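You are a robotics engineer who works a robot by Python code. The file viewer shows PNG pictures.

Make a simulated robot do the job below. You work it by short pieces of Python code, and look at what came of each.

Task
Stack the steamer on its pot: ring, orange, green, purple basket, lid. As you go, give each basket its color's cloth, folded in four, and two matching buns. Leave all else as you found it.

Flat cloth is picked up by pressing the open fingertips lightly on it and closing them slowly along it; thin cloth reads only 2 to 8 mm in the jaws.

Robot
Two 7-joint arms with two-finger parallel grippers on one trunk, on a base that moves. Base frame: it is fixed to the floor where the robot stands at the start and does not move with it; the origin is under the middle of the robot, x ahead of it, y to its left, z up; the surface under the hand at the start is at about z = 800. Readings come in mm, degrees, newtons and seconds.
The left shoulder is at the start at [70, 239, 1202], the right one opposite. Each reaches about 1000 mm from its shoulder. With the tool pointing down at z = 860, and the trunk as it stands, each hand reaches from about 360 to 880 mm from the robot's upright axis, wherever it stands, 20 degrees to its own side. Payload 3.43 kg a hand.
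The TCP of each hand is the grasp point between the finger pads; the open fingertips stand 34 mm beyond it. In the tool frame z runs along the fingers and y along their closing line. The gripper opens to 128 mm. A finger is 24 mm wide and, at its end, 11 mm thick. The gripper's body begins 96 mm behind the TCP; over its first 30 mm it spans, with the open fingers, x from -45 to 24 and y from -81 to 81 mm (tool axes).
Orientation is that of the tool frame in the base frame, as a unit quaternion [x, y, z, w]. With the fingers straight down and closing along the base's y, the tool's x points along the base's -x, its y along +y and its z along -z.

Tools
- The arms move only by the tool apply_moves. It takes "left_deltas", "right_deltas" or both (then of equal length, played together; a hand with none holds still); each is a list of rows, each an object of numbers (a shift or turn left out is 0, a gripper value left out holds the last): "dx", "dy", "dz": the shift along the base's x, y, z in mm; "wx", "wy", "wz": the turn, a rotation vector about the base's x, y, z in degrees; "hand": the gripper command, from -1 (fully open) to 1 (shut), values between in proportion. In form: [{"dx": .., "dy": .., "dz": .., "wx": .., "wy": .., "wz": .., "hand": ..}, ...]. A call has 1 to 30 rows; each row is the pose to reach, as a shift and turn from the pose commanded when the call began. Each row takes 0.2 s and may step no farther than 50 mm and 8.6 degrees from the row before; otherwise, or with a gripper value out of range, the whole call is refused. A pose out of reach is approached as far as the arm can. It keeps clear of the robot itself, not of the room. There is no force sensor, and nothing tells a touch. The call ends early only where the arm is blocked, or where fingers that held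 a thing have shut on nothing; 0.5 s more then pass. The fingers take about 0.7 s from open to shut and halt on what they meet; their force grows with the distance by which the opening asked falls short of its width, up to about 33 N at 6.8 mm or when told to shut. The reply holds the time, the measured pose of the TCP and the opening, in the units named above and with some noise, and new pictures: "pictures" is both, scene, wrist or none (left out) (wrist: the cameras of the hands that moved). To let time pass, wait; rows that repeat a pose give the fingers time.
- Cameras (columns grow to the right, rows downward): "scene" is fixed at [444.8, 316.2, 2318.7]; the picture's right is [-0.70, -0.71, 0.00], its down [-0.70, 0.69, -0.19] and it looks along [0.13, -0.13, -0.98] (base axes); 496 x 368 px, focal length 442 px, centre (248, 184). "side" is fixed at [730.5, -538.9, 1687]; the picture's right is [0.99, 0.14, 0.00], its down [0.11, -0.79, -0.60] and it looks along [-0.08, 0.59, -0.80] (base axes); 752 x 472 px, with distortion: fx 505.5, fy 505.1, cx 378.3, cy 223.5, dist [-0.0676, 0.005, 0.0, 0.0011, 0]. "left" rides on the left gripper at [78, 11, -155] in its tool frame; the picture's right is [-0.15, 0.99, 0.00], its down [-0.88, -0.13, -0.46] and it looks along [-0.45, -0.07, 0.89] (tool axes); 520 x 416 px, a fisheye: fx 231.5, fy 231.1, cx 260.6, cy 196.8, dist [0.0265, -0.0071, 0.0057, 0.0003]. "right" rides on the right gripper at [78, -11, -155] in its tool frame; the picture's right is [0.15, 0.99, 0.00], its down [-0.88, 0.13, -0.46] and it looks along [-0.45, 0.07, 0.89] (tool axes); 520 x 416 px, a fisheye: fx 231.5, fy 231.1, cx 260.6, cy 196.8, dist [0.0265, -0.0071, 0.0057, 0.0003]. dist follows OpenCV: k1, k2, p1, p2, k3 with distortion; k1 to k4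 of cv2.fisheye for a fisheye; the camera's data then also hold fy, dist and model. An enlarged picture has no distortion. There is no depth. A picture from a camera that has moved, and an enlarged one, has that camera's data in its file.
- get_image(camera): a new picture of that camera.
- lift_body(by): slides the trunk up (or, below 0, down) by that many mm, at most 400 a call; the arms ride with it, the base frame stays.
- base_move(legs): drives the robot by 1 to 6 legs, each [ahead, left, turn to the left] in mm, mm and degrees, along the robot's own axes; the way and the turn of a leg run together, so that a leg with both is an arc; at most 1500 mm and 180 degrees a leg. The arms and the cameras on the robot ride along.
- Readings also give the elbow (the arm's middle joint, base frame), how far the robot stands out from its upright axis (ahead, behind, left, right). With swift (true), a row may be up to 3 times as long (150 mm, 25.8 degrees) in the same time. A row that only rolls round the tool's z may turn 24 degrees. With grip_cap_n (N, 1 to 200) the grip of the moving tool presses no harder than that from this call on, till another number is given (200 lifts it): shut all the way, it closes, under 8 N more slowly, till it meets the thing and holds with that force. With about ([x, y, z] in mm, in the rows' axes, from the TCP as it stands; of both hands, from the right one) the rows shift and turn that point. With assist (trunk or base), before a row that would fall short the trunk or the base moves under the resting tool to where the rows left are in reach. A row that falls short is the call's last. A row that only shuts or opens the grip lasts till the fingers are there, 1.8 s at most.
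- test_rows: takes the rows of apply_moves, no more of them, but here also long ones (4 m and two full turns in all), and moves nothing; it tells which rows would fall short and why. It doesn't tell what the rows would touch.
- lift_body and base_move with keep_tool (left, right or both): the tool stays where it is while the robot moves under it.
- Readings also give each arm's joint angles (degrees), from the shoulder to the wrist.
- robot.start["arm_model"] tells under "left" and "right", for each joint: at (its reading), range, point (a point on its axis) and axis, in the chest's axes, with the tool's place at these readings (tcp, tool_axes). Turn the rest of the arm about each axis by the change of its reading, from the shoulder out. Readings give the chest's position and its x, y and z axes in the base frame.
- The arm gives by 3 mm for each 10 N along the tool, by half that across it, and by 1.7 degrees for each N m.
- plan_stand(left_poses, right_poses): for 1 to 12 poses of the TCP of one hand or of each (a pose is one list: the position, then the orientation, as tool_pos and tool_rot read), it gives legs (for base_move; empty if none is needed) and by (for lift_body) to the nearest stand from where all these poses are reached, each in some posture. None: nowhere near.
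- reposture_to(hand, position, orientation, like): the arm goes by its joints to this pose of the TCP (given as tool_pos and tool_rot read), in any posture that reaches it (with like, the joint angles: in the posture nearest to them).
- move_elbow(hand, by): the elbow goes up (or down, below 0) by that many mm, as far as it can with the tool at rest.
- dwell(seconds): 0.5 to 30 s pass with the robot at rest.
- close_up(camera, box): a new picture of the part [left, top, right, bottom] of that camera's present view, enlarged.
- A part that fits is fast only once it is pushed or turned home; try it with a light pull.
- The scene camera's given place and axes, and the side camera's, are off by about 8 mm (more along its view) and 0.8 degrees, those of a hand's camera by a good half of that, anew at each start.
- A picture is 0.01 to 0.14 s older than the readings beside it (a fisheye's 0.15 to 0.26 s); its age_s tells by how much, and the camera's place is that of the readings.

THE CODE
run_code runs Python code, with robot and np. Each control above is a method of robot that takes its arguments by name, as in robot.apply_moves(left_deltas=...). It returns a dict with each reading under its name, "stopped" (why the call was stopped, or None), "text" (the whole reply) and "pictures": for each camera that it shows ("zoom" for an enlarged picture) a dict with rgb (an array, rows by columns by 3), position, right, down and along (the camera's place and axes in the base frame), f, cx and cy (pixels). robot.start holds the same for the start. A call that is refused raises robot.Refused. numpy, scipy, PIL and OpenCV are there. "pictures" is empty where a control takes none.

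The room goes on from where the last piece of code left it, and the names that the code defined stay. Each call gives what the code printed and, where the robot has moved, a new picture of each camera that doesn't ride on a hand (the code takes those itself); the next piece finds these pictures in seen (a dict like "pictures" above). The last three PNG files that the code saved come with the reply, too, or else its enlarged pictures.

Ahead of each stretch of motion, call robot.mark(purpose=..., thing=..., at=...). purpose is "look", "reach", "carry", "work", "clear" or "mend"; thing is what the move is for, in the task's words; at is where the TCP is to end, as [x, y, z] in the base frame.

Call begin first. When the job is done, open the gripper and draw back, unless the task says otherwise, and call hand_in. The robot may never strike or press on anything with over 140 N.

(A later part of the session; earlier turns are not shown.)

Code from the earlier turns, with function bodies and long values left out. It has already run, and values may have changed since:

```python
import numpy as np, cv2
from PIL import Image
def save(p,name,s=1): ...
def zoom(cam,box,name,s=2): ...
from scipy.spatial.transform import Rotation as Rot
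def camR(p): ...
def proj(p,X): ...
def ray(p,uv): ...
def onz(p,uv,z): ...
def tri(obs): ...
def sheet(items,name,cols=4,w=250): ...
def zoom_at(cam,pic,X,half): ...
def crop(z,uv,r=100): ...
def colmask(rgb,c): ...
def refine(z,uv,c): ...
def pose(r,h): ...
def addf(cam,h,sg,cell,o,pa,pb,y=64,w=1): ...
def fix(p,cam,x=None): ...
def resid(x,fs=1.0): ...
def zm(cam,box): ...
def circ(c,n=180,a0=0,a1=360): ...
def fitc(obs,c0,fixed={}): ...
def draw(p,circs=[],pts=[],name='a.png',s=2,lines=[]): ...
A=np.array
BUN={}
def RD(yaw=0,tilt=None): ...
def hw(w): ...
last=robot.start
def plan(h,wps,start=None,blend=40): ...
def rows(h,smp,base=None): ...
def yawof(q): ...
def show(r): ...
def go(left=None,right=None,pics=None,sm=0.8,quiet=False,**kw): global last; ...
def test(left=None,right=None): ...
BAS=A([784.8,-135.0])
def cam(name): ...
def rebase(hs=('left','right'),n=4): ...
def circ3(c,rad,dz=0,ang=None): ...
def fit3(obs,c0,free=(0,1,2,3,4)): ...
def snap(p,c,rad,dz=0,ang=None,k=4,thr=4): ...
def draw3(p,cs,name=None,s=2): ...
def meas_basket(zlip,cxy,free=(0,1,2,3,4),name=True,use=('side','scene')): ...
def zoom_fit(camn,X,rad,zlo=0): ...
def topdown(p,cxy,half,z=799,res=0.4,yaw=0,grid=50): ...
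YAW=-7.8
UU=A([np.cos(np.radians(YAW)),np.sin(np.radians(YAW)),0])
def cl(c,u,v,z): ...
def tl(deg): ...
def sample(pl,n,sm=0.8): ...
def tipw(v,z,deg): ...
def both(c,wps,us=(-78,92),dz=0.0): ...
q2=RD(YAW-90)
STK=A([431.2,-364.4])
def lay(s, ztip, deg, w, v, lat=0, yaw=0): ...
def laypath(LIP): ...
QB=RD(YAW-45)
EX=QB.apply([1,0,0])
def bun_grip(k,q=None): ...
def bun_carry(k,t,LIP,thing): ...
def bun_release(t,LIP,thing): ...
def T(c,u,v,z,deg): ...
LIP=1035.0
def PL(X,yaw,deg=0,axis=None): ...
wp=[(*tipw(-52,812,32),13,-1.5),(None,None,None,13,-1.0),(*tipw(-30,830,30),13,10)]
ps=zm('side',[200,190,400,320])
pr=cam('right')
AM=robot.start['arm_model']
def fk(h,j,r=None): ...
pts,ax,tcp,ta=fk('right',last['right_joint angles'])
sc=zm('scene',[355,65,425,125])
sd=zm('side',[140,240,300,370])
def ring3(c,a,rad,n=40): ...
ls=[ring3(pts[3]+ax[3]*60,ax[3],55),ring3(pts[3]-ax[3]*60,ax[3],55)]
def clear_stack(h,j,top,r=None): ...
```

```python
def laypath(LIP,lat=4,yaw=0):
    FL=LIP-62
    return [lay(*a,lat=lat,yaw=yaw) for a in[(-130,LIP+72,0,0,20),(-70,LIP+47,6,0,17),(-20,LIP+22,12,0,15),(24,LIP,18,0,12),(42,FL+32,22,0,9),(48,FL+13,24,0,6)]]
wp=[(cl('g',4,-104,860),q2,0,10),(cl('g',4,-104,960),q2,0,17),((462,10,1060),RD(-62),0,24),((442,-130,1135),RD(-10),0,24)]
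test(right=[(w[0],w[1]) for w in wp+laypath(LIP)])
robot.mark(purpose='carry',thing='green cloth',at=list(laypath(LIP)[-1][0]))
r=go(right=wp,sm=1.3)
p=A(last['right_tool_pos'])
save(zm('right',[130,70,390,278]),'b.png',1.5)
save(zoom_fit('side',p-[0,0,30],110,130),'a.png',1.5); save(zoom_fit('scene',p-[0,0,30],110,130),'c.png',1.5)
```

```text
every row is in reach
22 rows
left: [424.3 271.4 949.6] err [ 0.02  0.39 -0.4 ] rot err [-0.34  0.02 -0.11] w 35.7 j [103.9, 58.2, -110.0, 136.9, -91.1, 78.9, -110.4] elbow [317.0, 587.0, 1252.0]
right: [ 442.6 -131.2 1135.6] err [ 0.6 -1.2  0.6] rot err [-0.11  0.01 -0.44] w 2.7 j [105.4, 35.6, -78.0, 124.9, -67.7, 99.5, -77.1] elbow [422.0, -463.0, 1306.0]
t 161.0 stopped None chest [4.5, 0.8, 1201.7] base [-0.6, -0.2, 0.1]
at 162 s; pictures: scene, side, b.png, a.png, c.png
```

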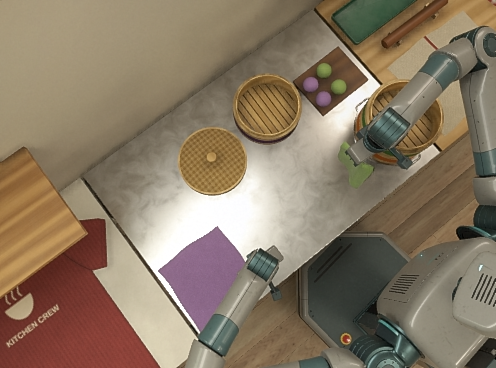

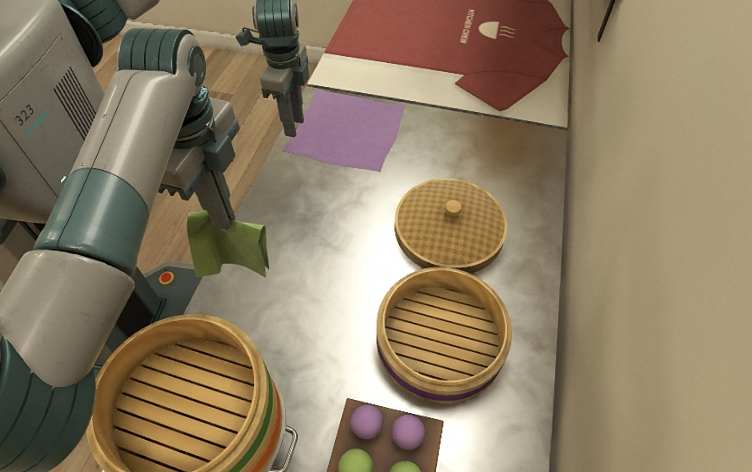

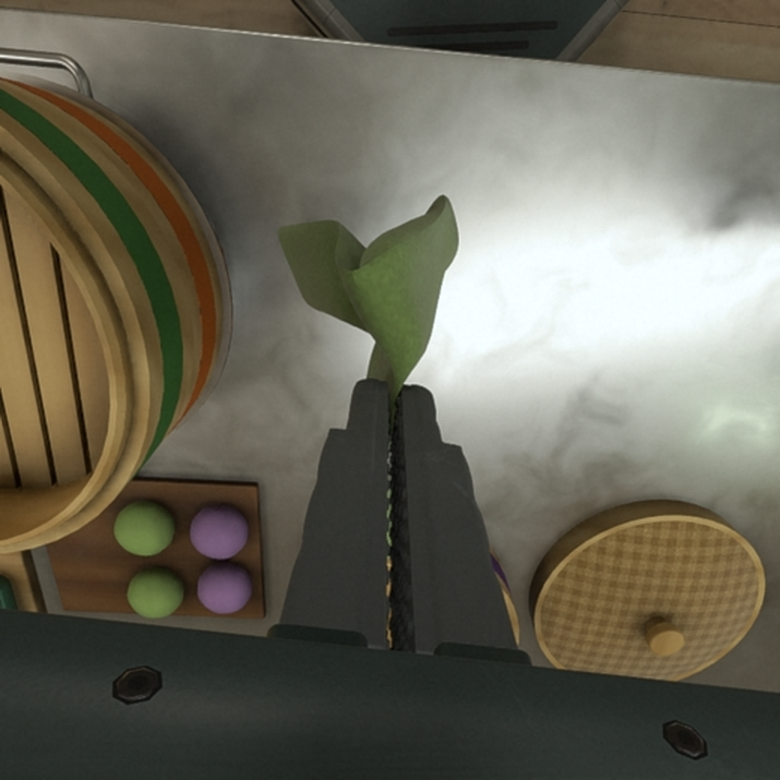

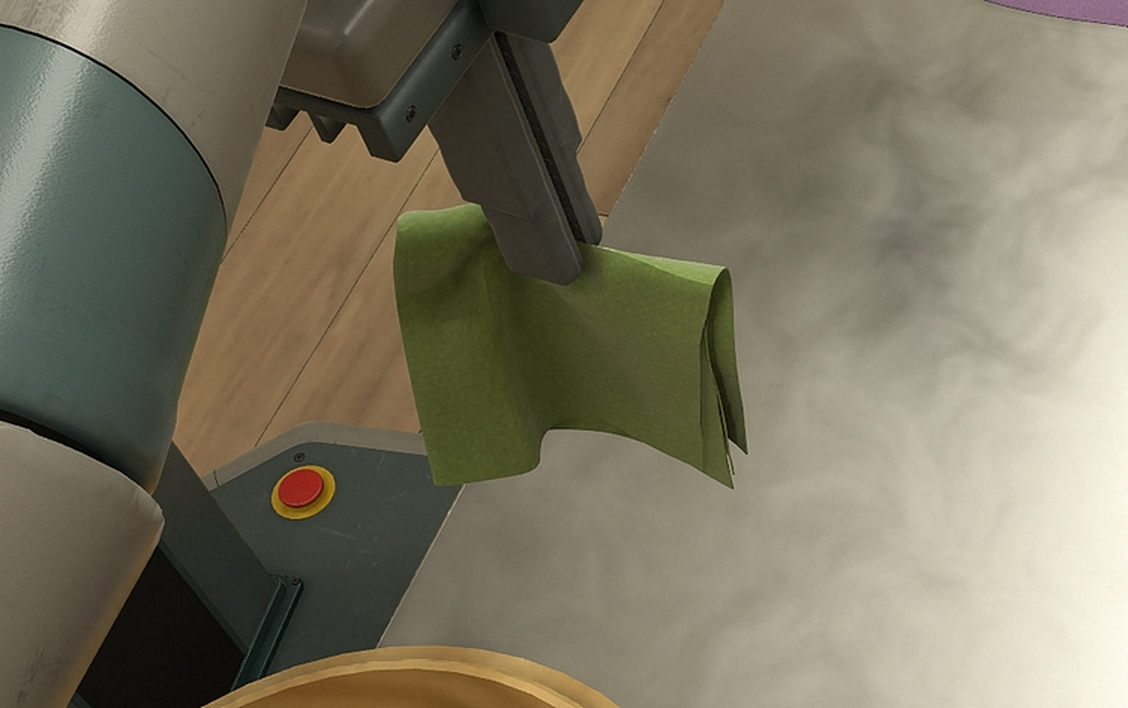

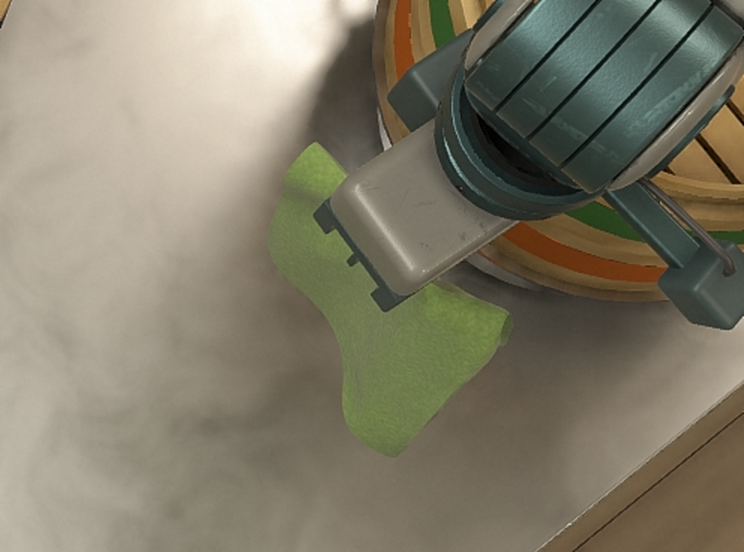

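```python
r=go(right=laypath(LIP),sm=1.3)
pc=zoom_fit('scene',np.r_[STK,LIP],125,60); save(pc,'a.png',2)
pr=cam('right'); save(pr,'b.png',1.5)
ps=zoom_fit('side',np.r_[STK,LIP],125,60); save(ps,'c.png',1.5)
```

```text
27 rows
left: [424.1 270.2 950.1] err [-0.18 -0.81  0.1 ] rot err [-0.23  0.02 -0.22] w 35.7 j [103.9, 58.1, -110.0, 136.8, -91.0, 78.9, -110.5] elbow [318.0, 587.0, 1252.0]
right: [ 435.3 -426.5 1017.4] err [ 0.1  -0.27  0.34] rot err [ 0.13  0.05 -0.22] w 2.7 j [81.1, 86.7, -75.3, 117.3, -67.2, 82.9, -149.5] elbow [127.0, -665.0, 1201.0]
t 168.0 stopped None chest [3.3, -0.6, 1201.6] base [-0.6, -0.2, 0.1]
at 168 s; pictures: scene, side, a.png, b.png, c.png
```

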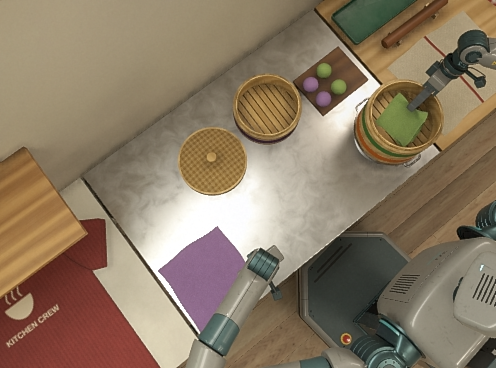

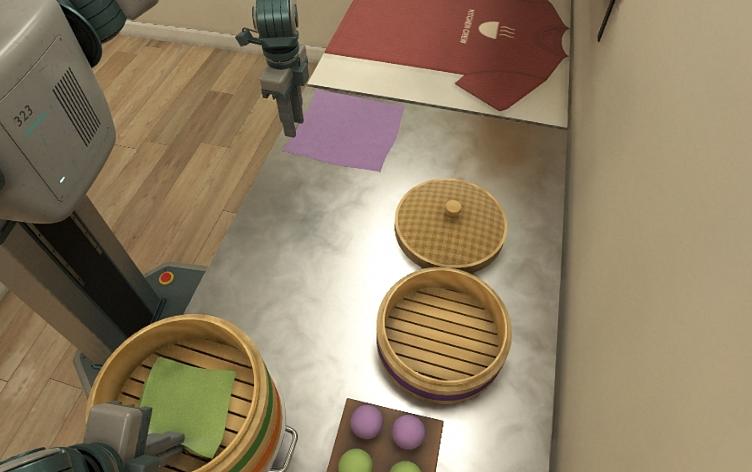

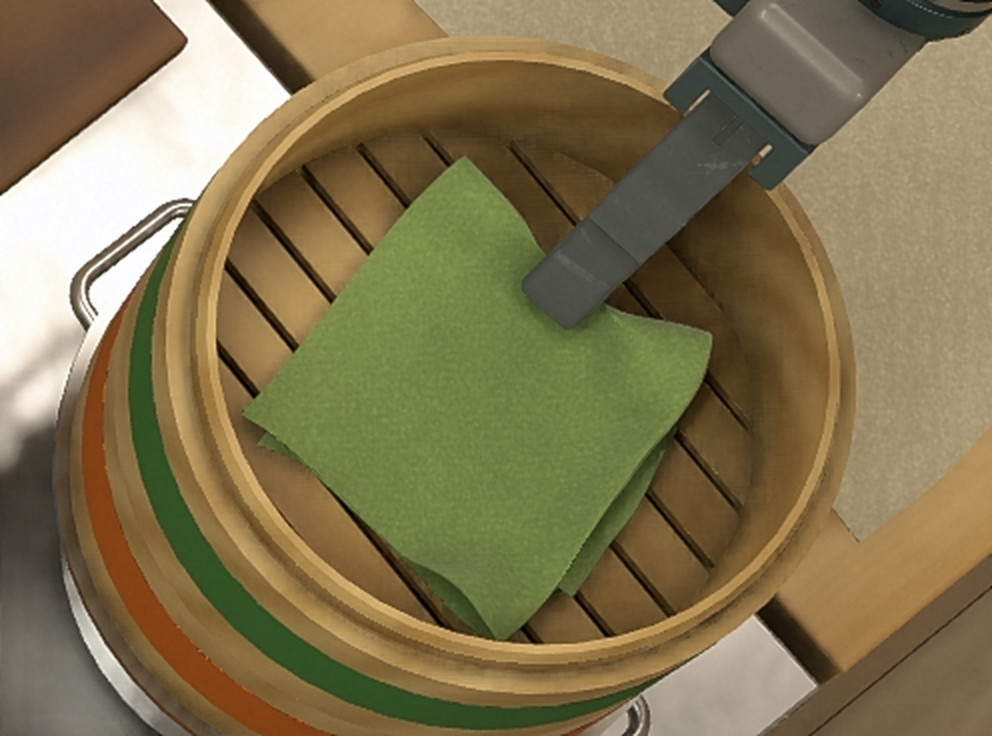

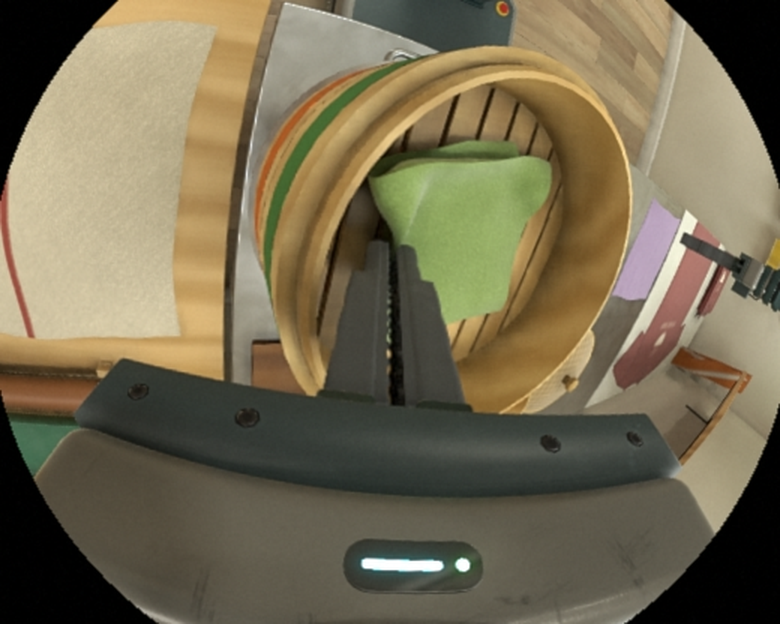

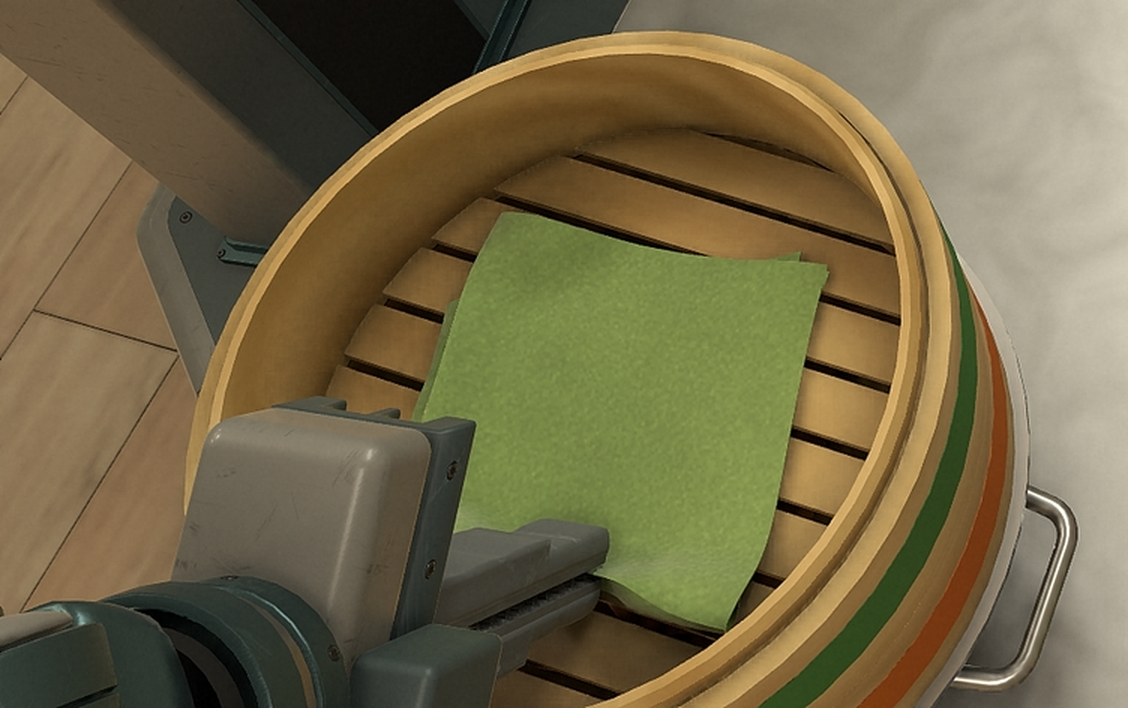

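```python
def cloth_release(LIP,thing,lat=4,yaw=0):
    FL=LIP-62; w=[lay(*a,lat=lat,yaw=yaw) for a in[(48,FL+13,23,13,-1.5),(48,FL+13,23,13,-1),(58,FL+36,22,13,9),(66,LIP+22,15,24,20)]]
    robot.mark(purpose='clear',thing=thing,at=list(w[-1][0])); return go(right=w,quiet=True)
cloth_release(LIP,'green cloth')
b=BUN['g1']; robot.mark(purpose='reach',thing='green bun',at=[b[0],b[1],848])
r=go(right=[((600,-400,LIP+62),RD(-42),70,34),((b[0]-3,b[1],LIP-5),QB,72,34),((b[0],b[1],890),QB,72,32)],sm=1.5)
print('clear',clear_stack('right',last['right_joint angles'],LIP))
pc=zoom_fit('scene',np.r_[STK,LIP],125,60); save(pc,'a.png',2)
pr=cam('right'); draw(pr,[np.r_[BUN[k],27.4] for k in('g1','g2','p1','p2')],name='b.png',s=1.5)
ps=zoom_fit('side',np.r_[STK,LIP],125,60); save(ps,'c.png',1.5)
```

```text
15 rows
left: [424.2 270.6 950. ] err [-0.08 -0.41  0.  ] rot err [-0.23  0.02 -0.22] w 35.7 j [103.9, 58.2, -110.0, 137.0, -91.0, 78.9, -110.3] elbow [317.0, 587.0, 1252.0]
right: [ 665.2 -378.3  889.8] err [ 0.  -0.3 -0.2] rot err [ 0.21 -0.1  -0.28] w 72.0 j [78.4, 49.7, -82.6, 85.1, -97.4, 87.5, -91.9] elbow [366.0, -545.0, 1145.0]
t 174.4 stopped None chest [4.6, -0.1, 1201.6] base [-0.6, -0.2, 0.1]
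clear 49.16185843082113
at 174 s; pictures: scene, side, a.png, b.png, c.png
```

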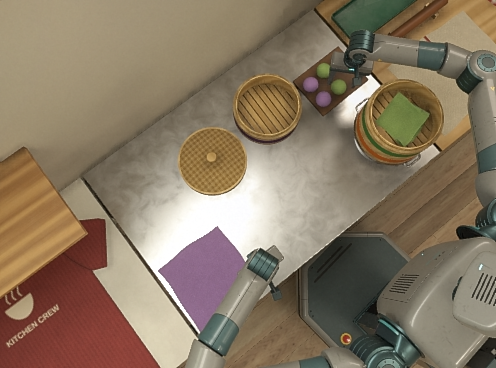

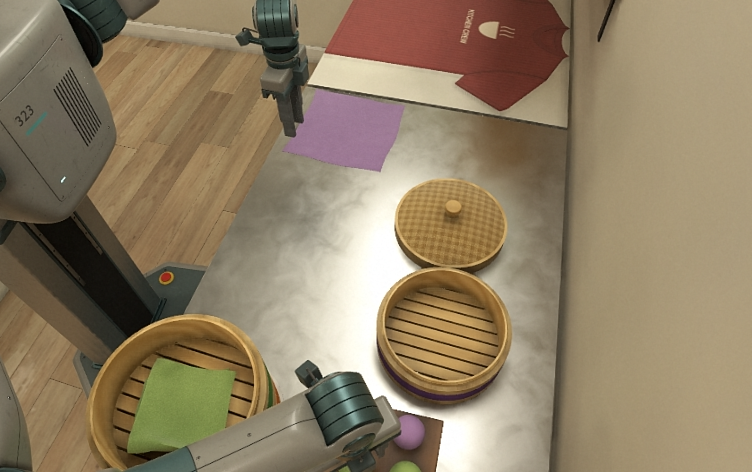

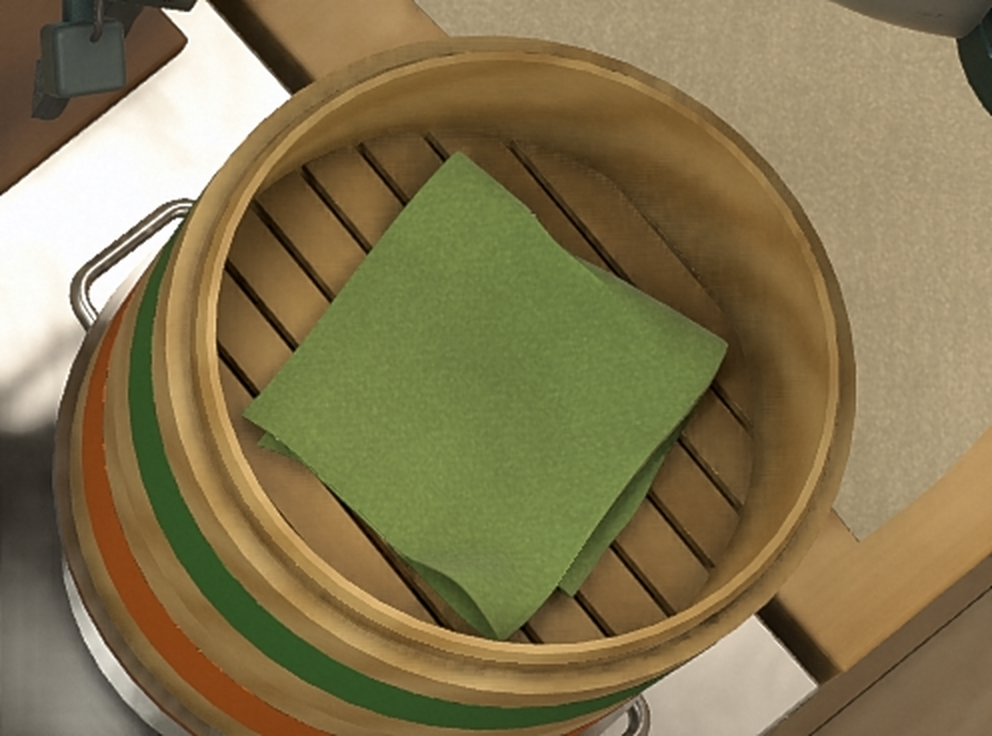

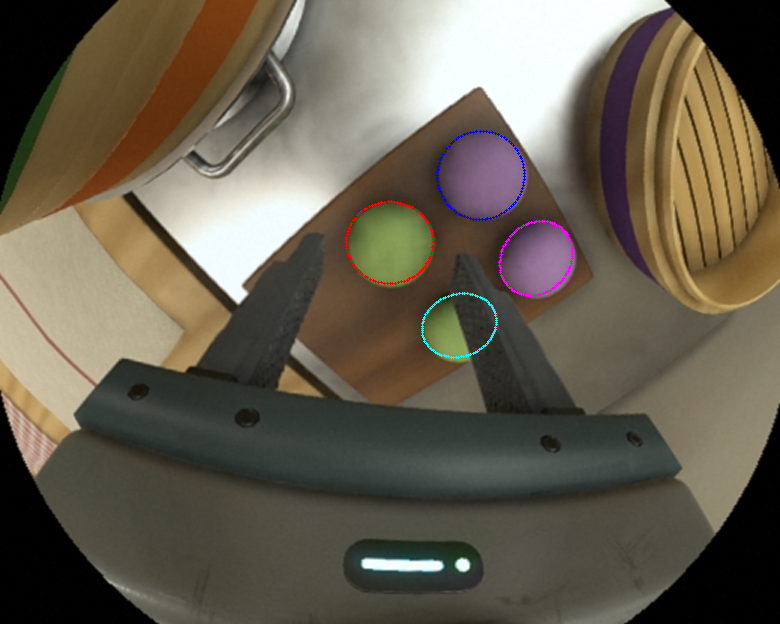

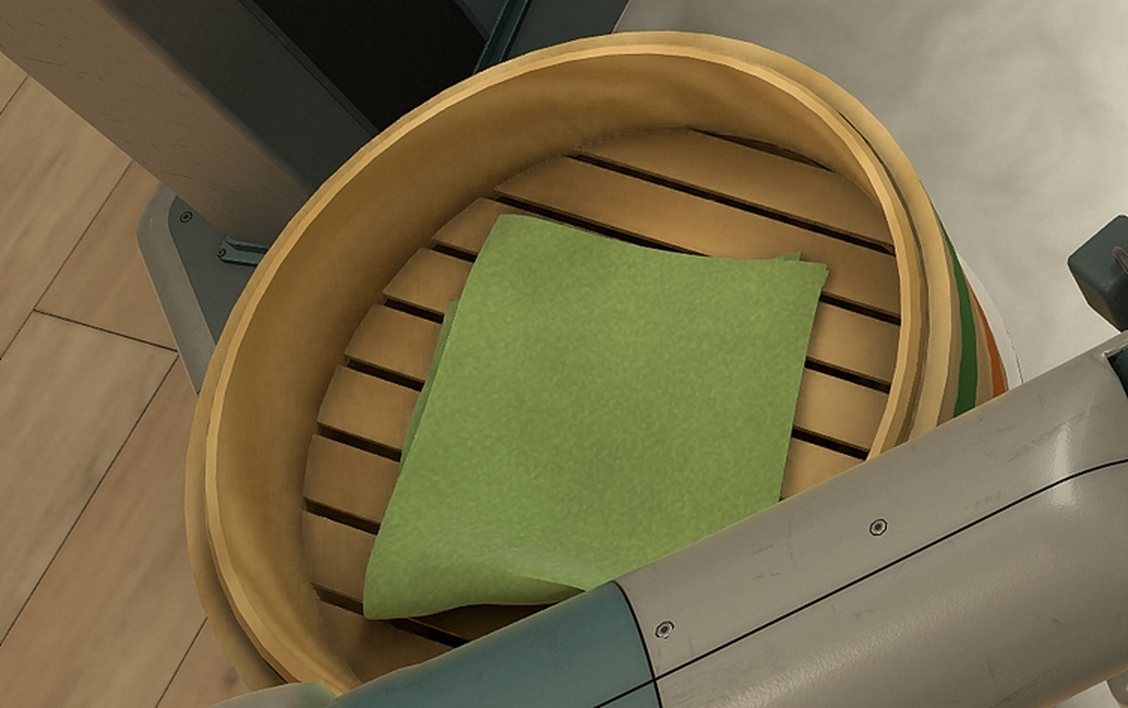

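```python
cs=onz(pc,A([(457,151),(728,345),(500,640),(245,412)])/2,LIP-54); print(cs,cs.mean(0))
CEN=A([429.5,-367,0.]); t1=CEN+31*EX; t2=CEN-31*EX
r=bun_grip('g1'); print('clear',clear_stack('right',last['right_joint angles'],LIP))
if 40<r['right_gripper_width']<60:
    r=bun_carry('g1',t1,LIP,'green bun')
save(cam('right'),'b.png',1.5); save(zoom_fit('side',np.r_[STK,LIP],125,60),'c.png',1.2)
```

```text
[[ 496.3  -431.27  981.  ]
 [ 379.7  -445.26  981.  ]
 [ 364.63 -305.61  981.  ]
 [ 483.79 -303.92  981.  ]] [ 431.11 -371.51  981.  ]
grip 48.0 None
clear 21.75955960052501
22 rows
left: [424.1 270.5 950. ] err [-0.18 -0.51  0.  ] rot err [-0.23  0.02 -0.11] w 35.7 j [104.2, 58.2, -109.9, 136.9, -90.6, 79.1, -110.5] elbow [317.0, 587.0, 1250.0]
right: [ 410.9 -342.8 1019.6] err [ 0.14 -0.49  0.6 ] rot err [-0.05 -0.1  -0.28] w 47.7 j [94.3, 70.9, -83.5, 136.1, -81.6, 96.3, -61.2] elbow [240.0, -634.0, 1216.0]
t 183.4 stopped None chest [3.7, -0.3, 1198.6] base [-0.6, -0.2, 0.1]
at 183 s; pictures: scene, side, b.png, c.png
```

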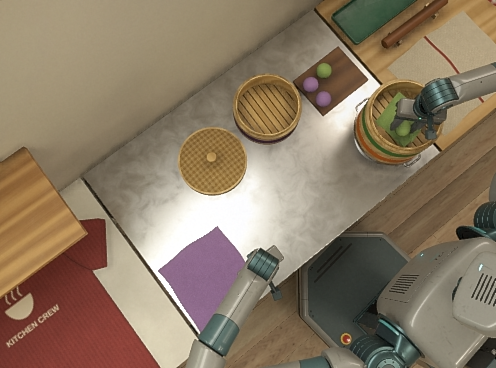

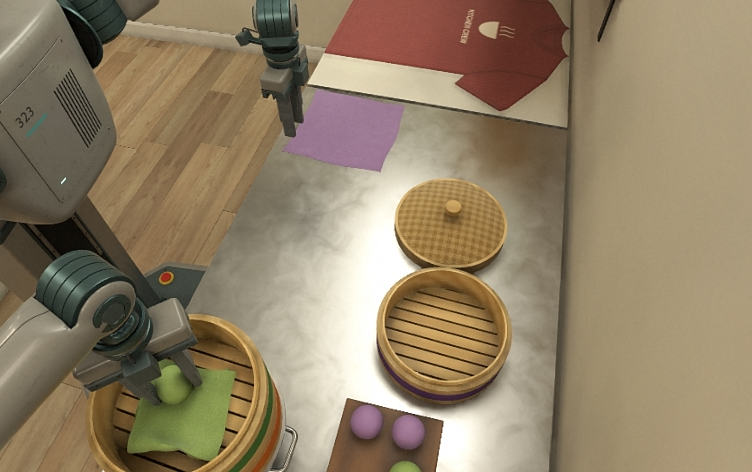

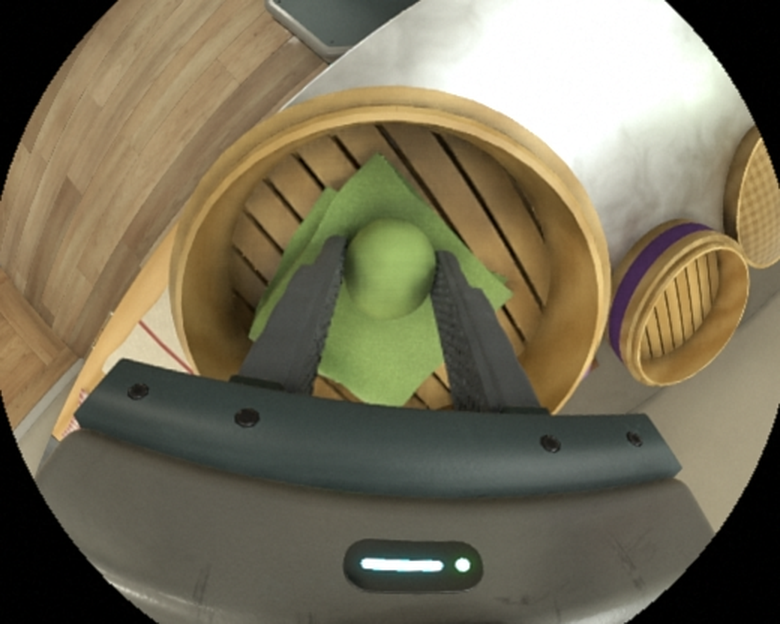

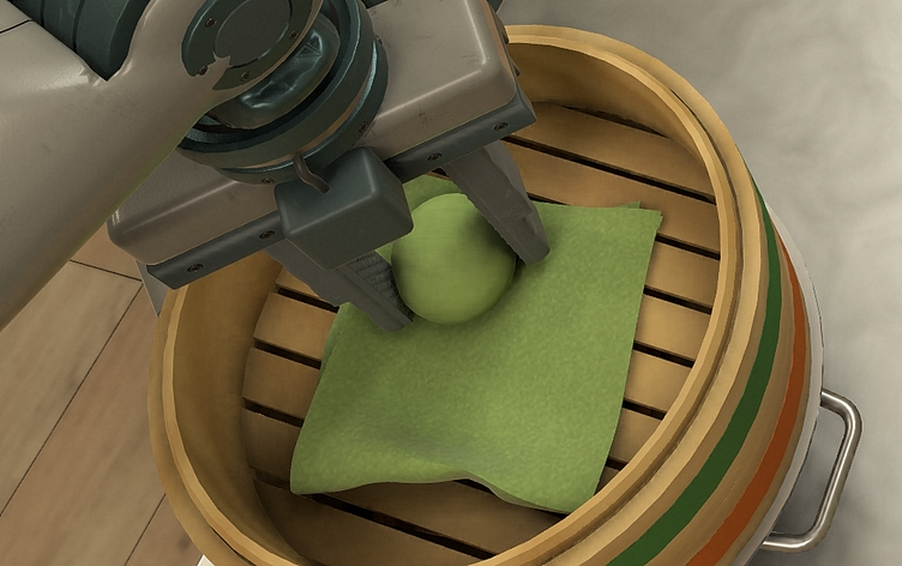

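```python
bun_release(t1,LIP,'green bun')
b=BUN['g2']; robot.mark(purpose='reach',thing='green bun',at=[b[0],b[1],848])
r=go(right=[((600,-370,LIP+62),QB,72,40),((b[0]-8,b[1],LIP-30),QB,72,38),((b[0],b[1],890),QB,72,30)],sm=1.4)
print('clear',clear_stack('right',last['right_joint angles'],LIP))
pc=zoom_fit('scene',np.r_[STK,LIP],125,60); save(pc,'a.png',1.5)
pr=cam('right'); draw(pr,[np.r_[BUN[k],27.4] for k in('g2','p1','p2')],name='b.png',s=1.5)
```

```text
15 rows
left: [424.1 270.7 950. ] err [-0.18 -0.31  0.  ] rot err [-0.23  0.02 -0.11] w 35.7 j [104.0, 58.2, -110.0, 137.1, -91.1, 78.9, -110.2] elbow [317.0, 588.0, 1252.0]
right: [ 745.5 -387.1  890.6] err [ 0.5 -0.9  0.6] rot err [ 0.21 -0.1  -0.28] w 71.7 j [81.9, 39.5, -85.7, 62.2, -95.1, 85.9, -104.2] elbow [418.0, -487.0, 1155.0]
t 189.2 stopped None chest [5.0, 0.0, 1201.7] base [-0.6, -0.2, 0.1]
clear 55.1562429854218
at 189 s; pictures: scene, side, a.png, b.png
```

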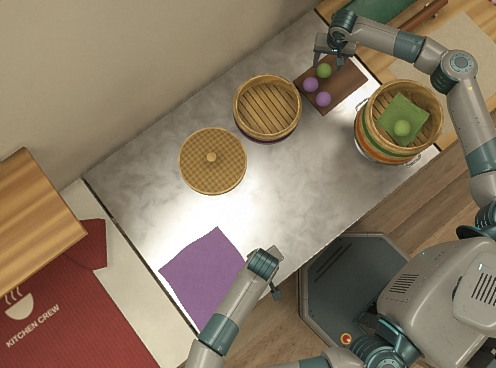

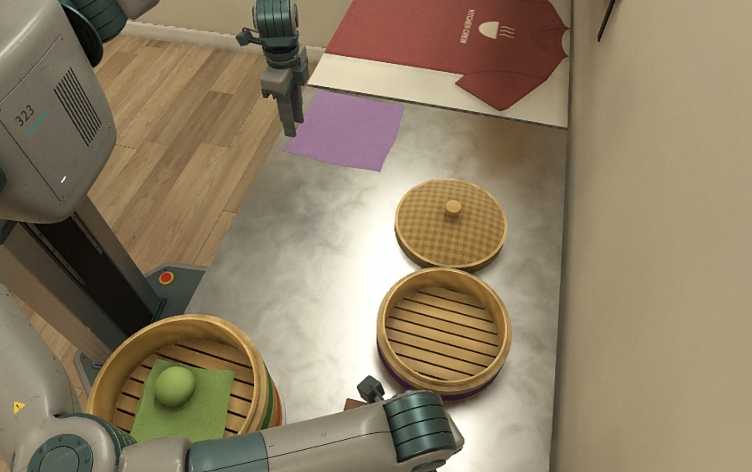

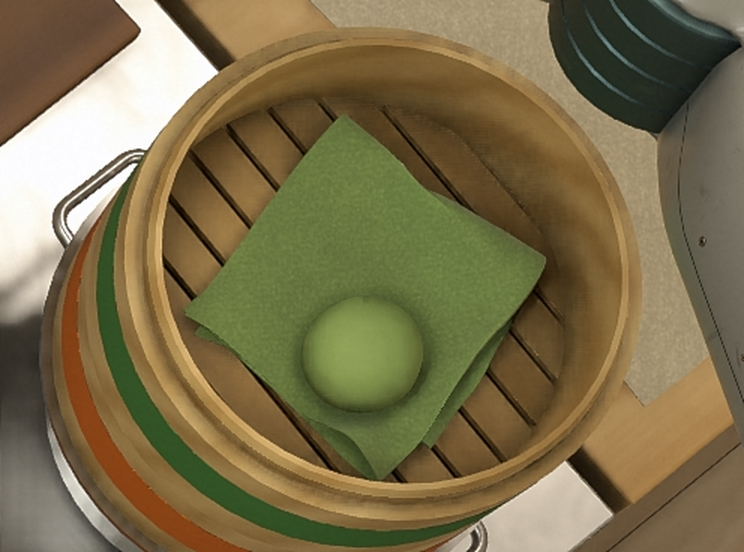

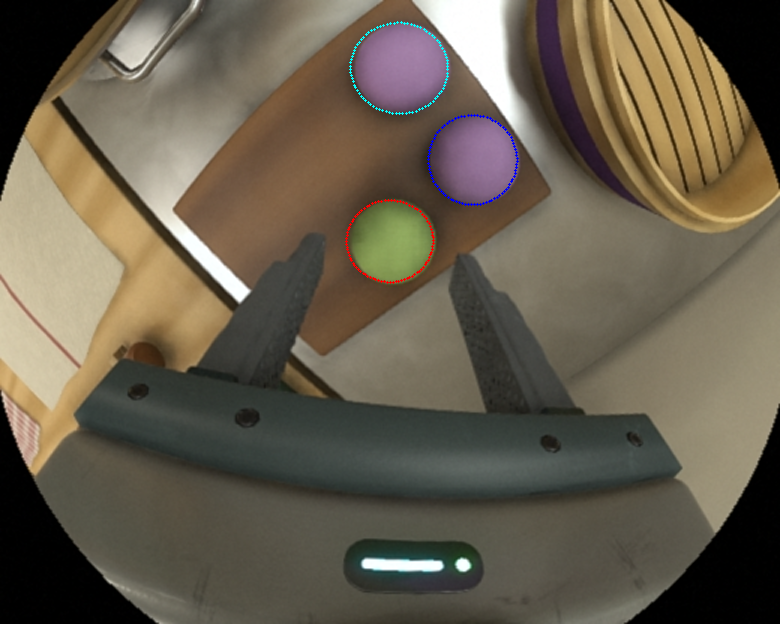

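```python
r=bun_grip('g2'); print('clear',clear_stack('right',last['right_joint angles'],LIP))
if 40<r['right_gripper_width']<60:
    r=bun_carry('g2',t2,LIP,'green bun')
cpu,_,_=meas_basket(878.6,BAS,free=(0,1,2))
save(cam('right'),'c.png',1.5)
```

```text
grip 47.7 None
clear 27.583084795401376
22 rows
left: [424.2 270.3 950.1] err [-0.08 -0.71  0.1 ] rot err [-0.23  0.02 -0.22] w 35.7 j [103.9, 58.2, -110.1, 136.9, -91.1, 78.9, -110.4] elbow [317.0, 587.0, 1252.0]
right: [ 448.6 -392.5 1019.9] err [ 0.36 -0.81  0.9 ] rot err [ 0.1  -0.05 -0.18] w 47.4 j [92.7, 73.8, -83.2, 127.0, -83.9, 96.8, -73.3] elbow [220.0, -642.0, 1213.0]
t 198.1 stopped None chest [3.7, -0.5, 1201.8] base [-0.6, -0.2, 0.1]
basket [ 784.94 -134.47  877.99    0.      0.  ] 0.1847105050451603
at 198 s; pictures: scene, side, a.png, b.png, c.png
```

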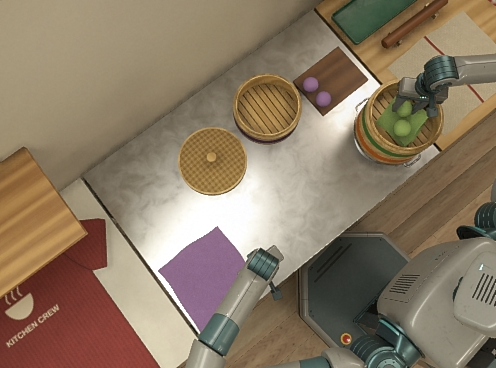

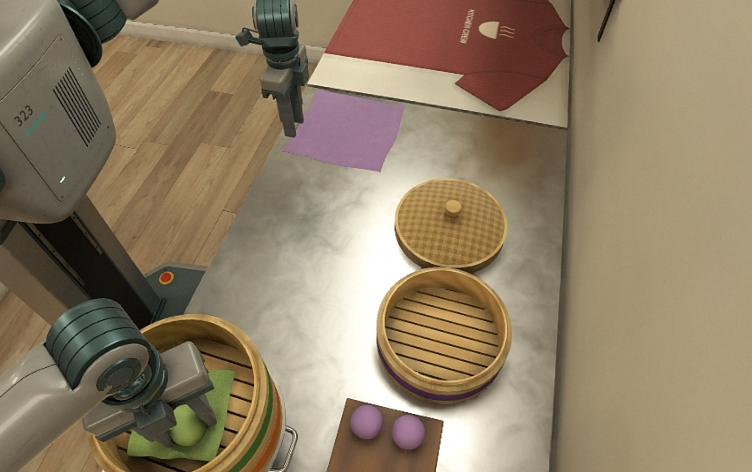

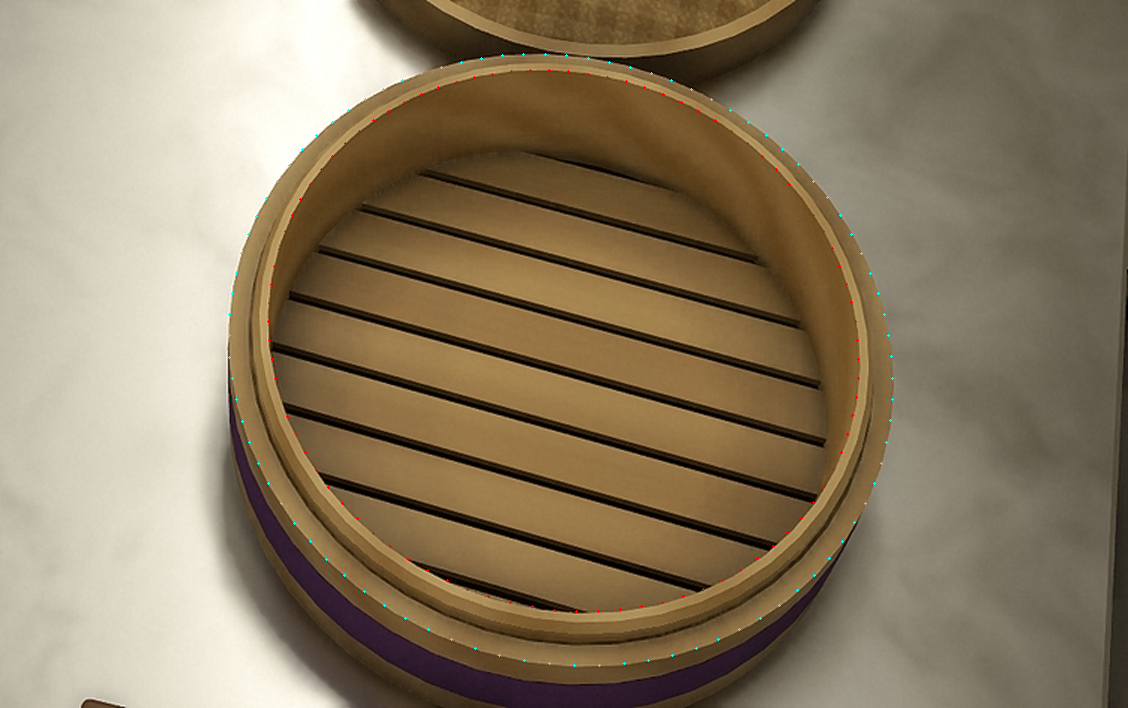

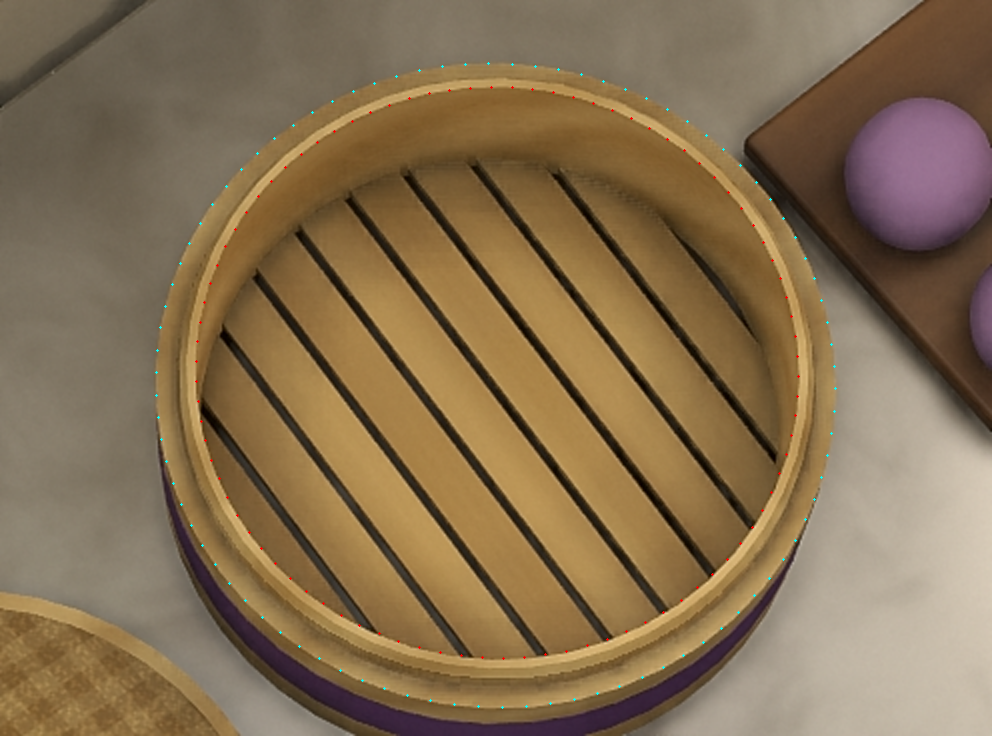

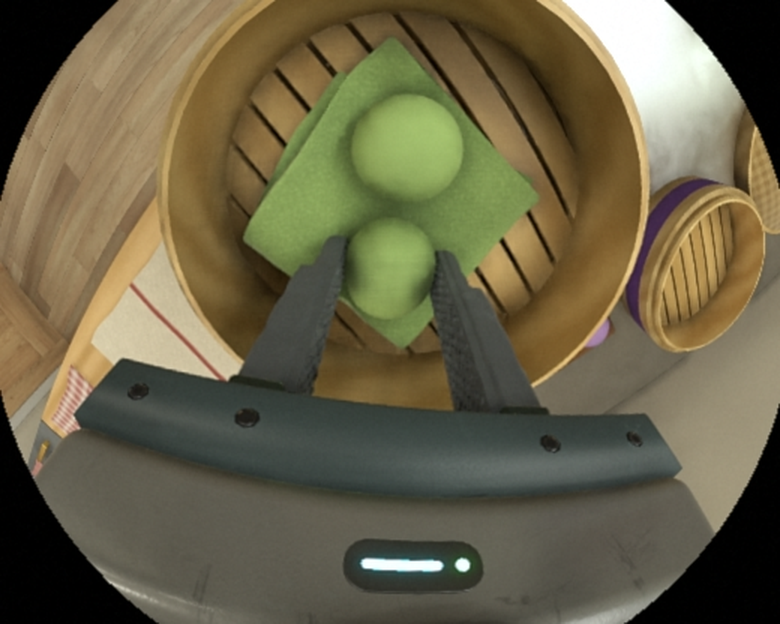

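```python
bun_release(t2,LIP,'green bun')
G=A([cpu[0]+0.5,cpu[1]-108.6,cpu[2]-9]); robot.mark(purpose='reach',thing='purple basket',at=list(G))
r=go(right=[((620,-310,LIP+62),RD(-25),44,40),((G[0]-10,G[1]-5,1000),RD(0),42,38),((G[0],G[1],922),RD(0),42,26)],sm=1.4,grip_cap_n=200)
print('clear',clear_stack('right',last['right_joint angles'],LIP))
pr=cam('right'); draw3(pr,[(cpu,104.6,0),(cpu,118.8,-11.2)],'c.png',1.5)
pc=zoom_fit('scene',np.r_[STK,LIP],125,60); save(pc,'a.png',1.5)
```

```text
15 rows
left: [424.2 271.3 949.8] err [-0.08  0.29 -0.2 ] rot err [-0.34  0.02 -0.11] w 35.7 j [104.2, 58.3, -109.9, 137.1, -90.8, 79.0, -110.3] elbow [317.0, 588.0, 1251.0]
right: [ 785.9 -243.5  922.4] err [ 0.46 -0.43  0.4 ] rot err [ 0.   -0.11 -0.46] w 41.7 j [85.3, 24.1, -86.0, 54.3, -94.8, 88.9, -149.5] elbow [473.0, -385.0, 1169.0]
t 204.8 stopped None chest [5.2, 0.7, 1200.0] base [-0.6, -0.2, 0.1]
clear 73.131523442527
at 205 s; pictures: scene, side, c.png, a.png
```

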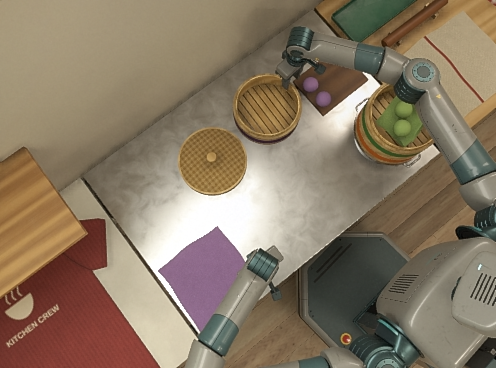

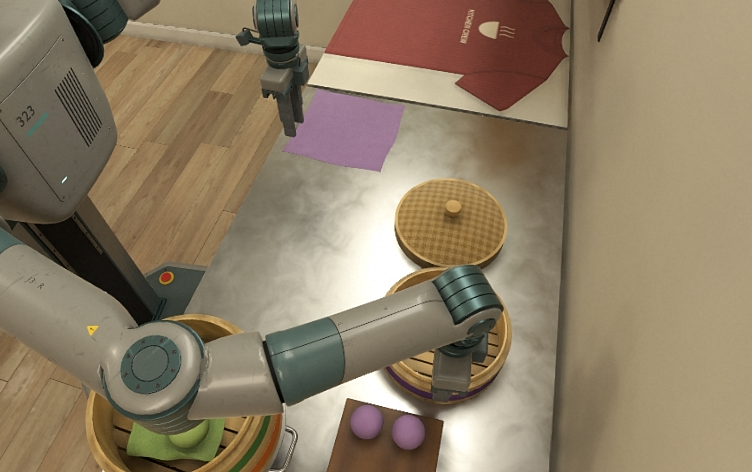

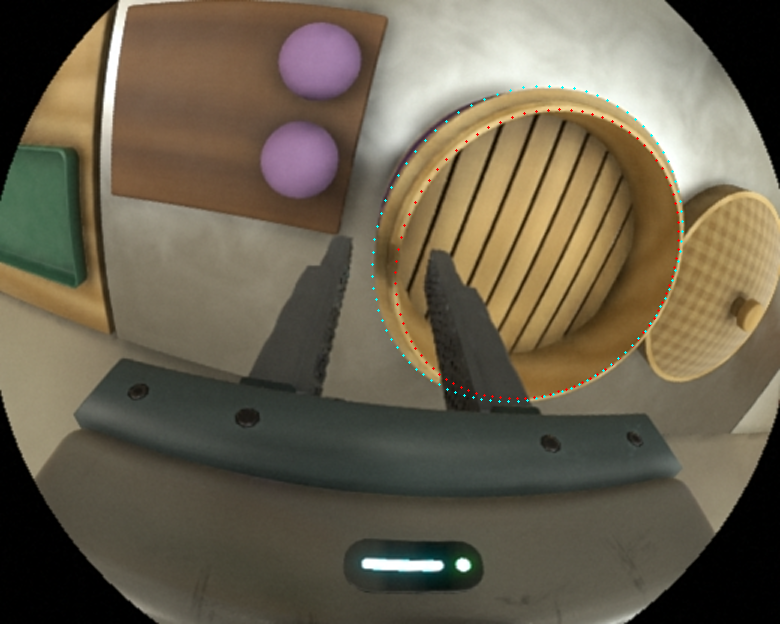

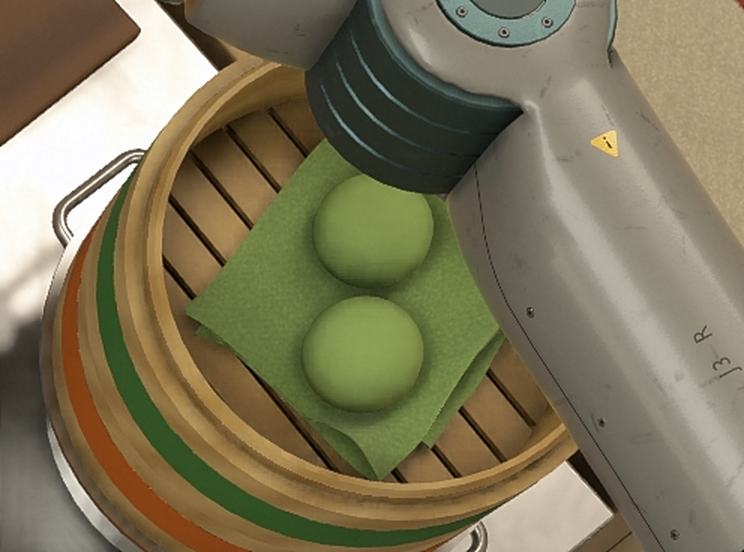

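```python
wp=[((G[0],G[1],G[2]+16),RD(0),0,8),((778,-248,1030),RD(0),0,30),((705,-320,1140),RD(0),0,32),((480,-465,1140),RD(0),0,32),((432.7,-473.8,1118),RD(0),0,14)]
test(right=[(w[0],w[1]) for w in wp])
r=go(right=[((G[0],G[1],G[2]),RD(0),42,17),(None,None,42,-0.5),(None,None,14,-3),(None,None,0,-1.5)])
if 10<r['right_gripper_width']<17:
    robot.mark(purpose='carry',thing='purple basket',at=[432.7,-473.8,1093])
    r=go(right=wp,sm=1.5)
    c,ps,pc=meas_basket(1127,STK)
```

```text
every row is in reach
9 rows
left: [424.2 271.3 949.7] err [-0.08  0.29 -0.3 ] rot err [-0.34  0.02 -0.22] w 35.7 j [104.2, 58.3, -109.9, 137.1, -90.8, 79.0, -110.3] elbow [317.0, 588.0, 1251.0]
right: [ 785.6 -243.4  869.3] err [ 0.16 -0.33  0.31] rot err [-0.11  0.11 -0.34] w 12.9 j [81.5, 23.2, -86.9, 52.2, -96.2, 84.9, -150.5] elbow [472.0, -378.0, 1142.0]
t 207.5 stopped None chest [5.3, 0.7, 1200.0] base [-0.6, -0.2, 0.1]
26 rows
left: [424.2 270.  950.1] err [-0.08 -1.01  0.1 ] rot err [-0.23  0.02 -0.22] w 35.7 j [103.9, 58.1, -110.1, 136.8, -91.1, 78.9, -110.4] elbow [318.0, 587.0, 1252.0]
right: [ 433.  -474.5 1118.5] err [ 0.3 -0.7  0.5] rot err [ 0.23  0.   -0.34] w 12.9 j [109.4, 80.1, -85.6, 118.2, -75.4, 108.7, -139.1] elbow [169.0, -656.0, 1240.0]
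t 214.0 stopped None chest [3.5, -0.8, 1201.9] base [-0.6, -0.2, 0.1]
basket [ 431.14 -364.44 1127.76    0.36    0.01] 0.18032898337151693
at 214 s; pictures: scene, side, a.png, b.png
```

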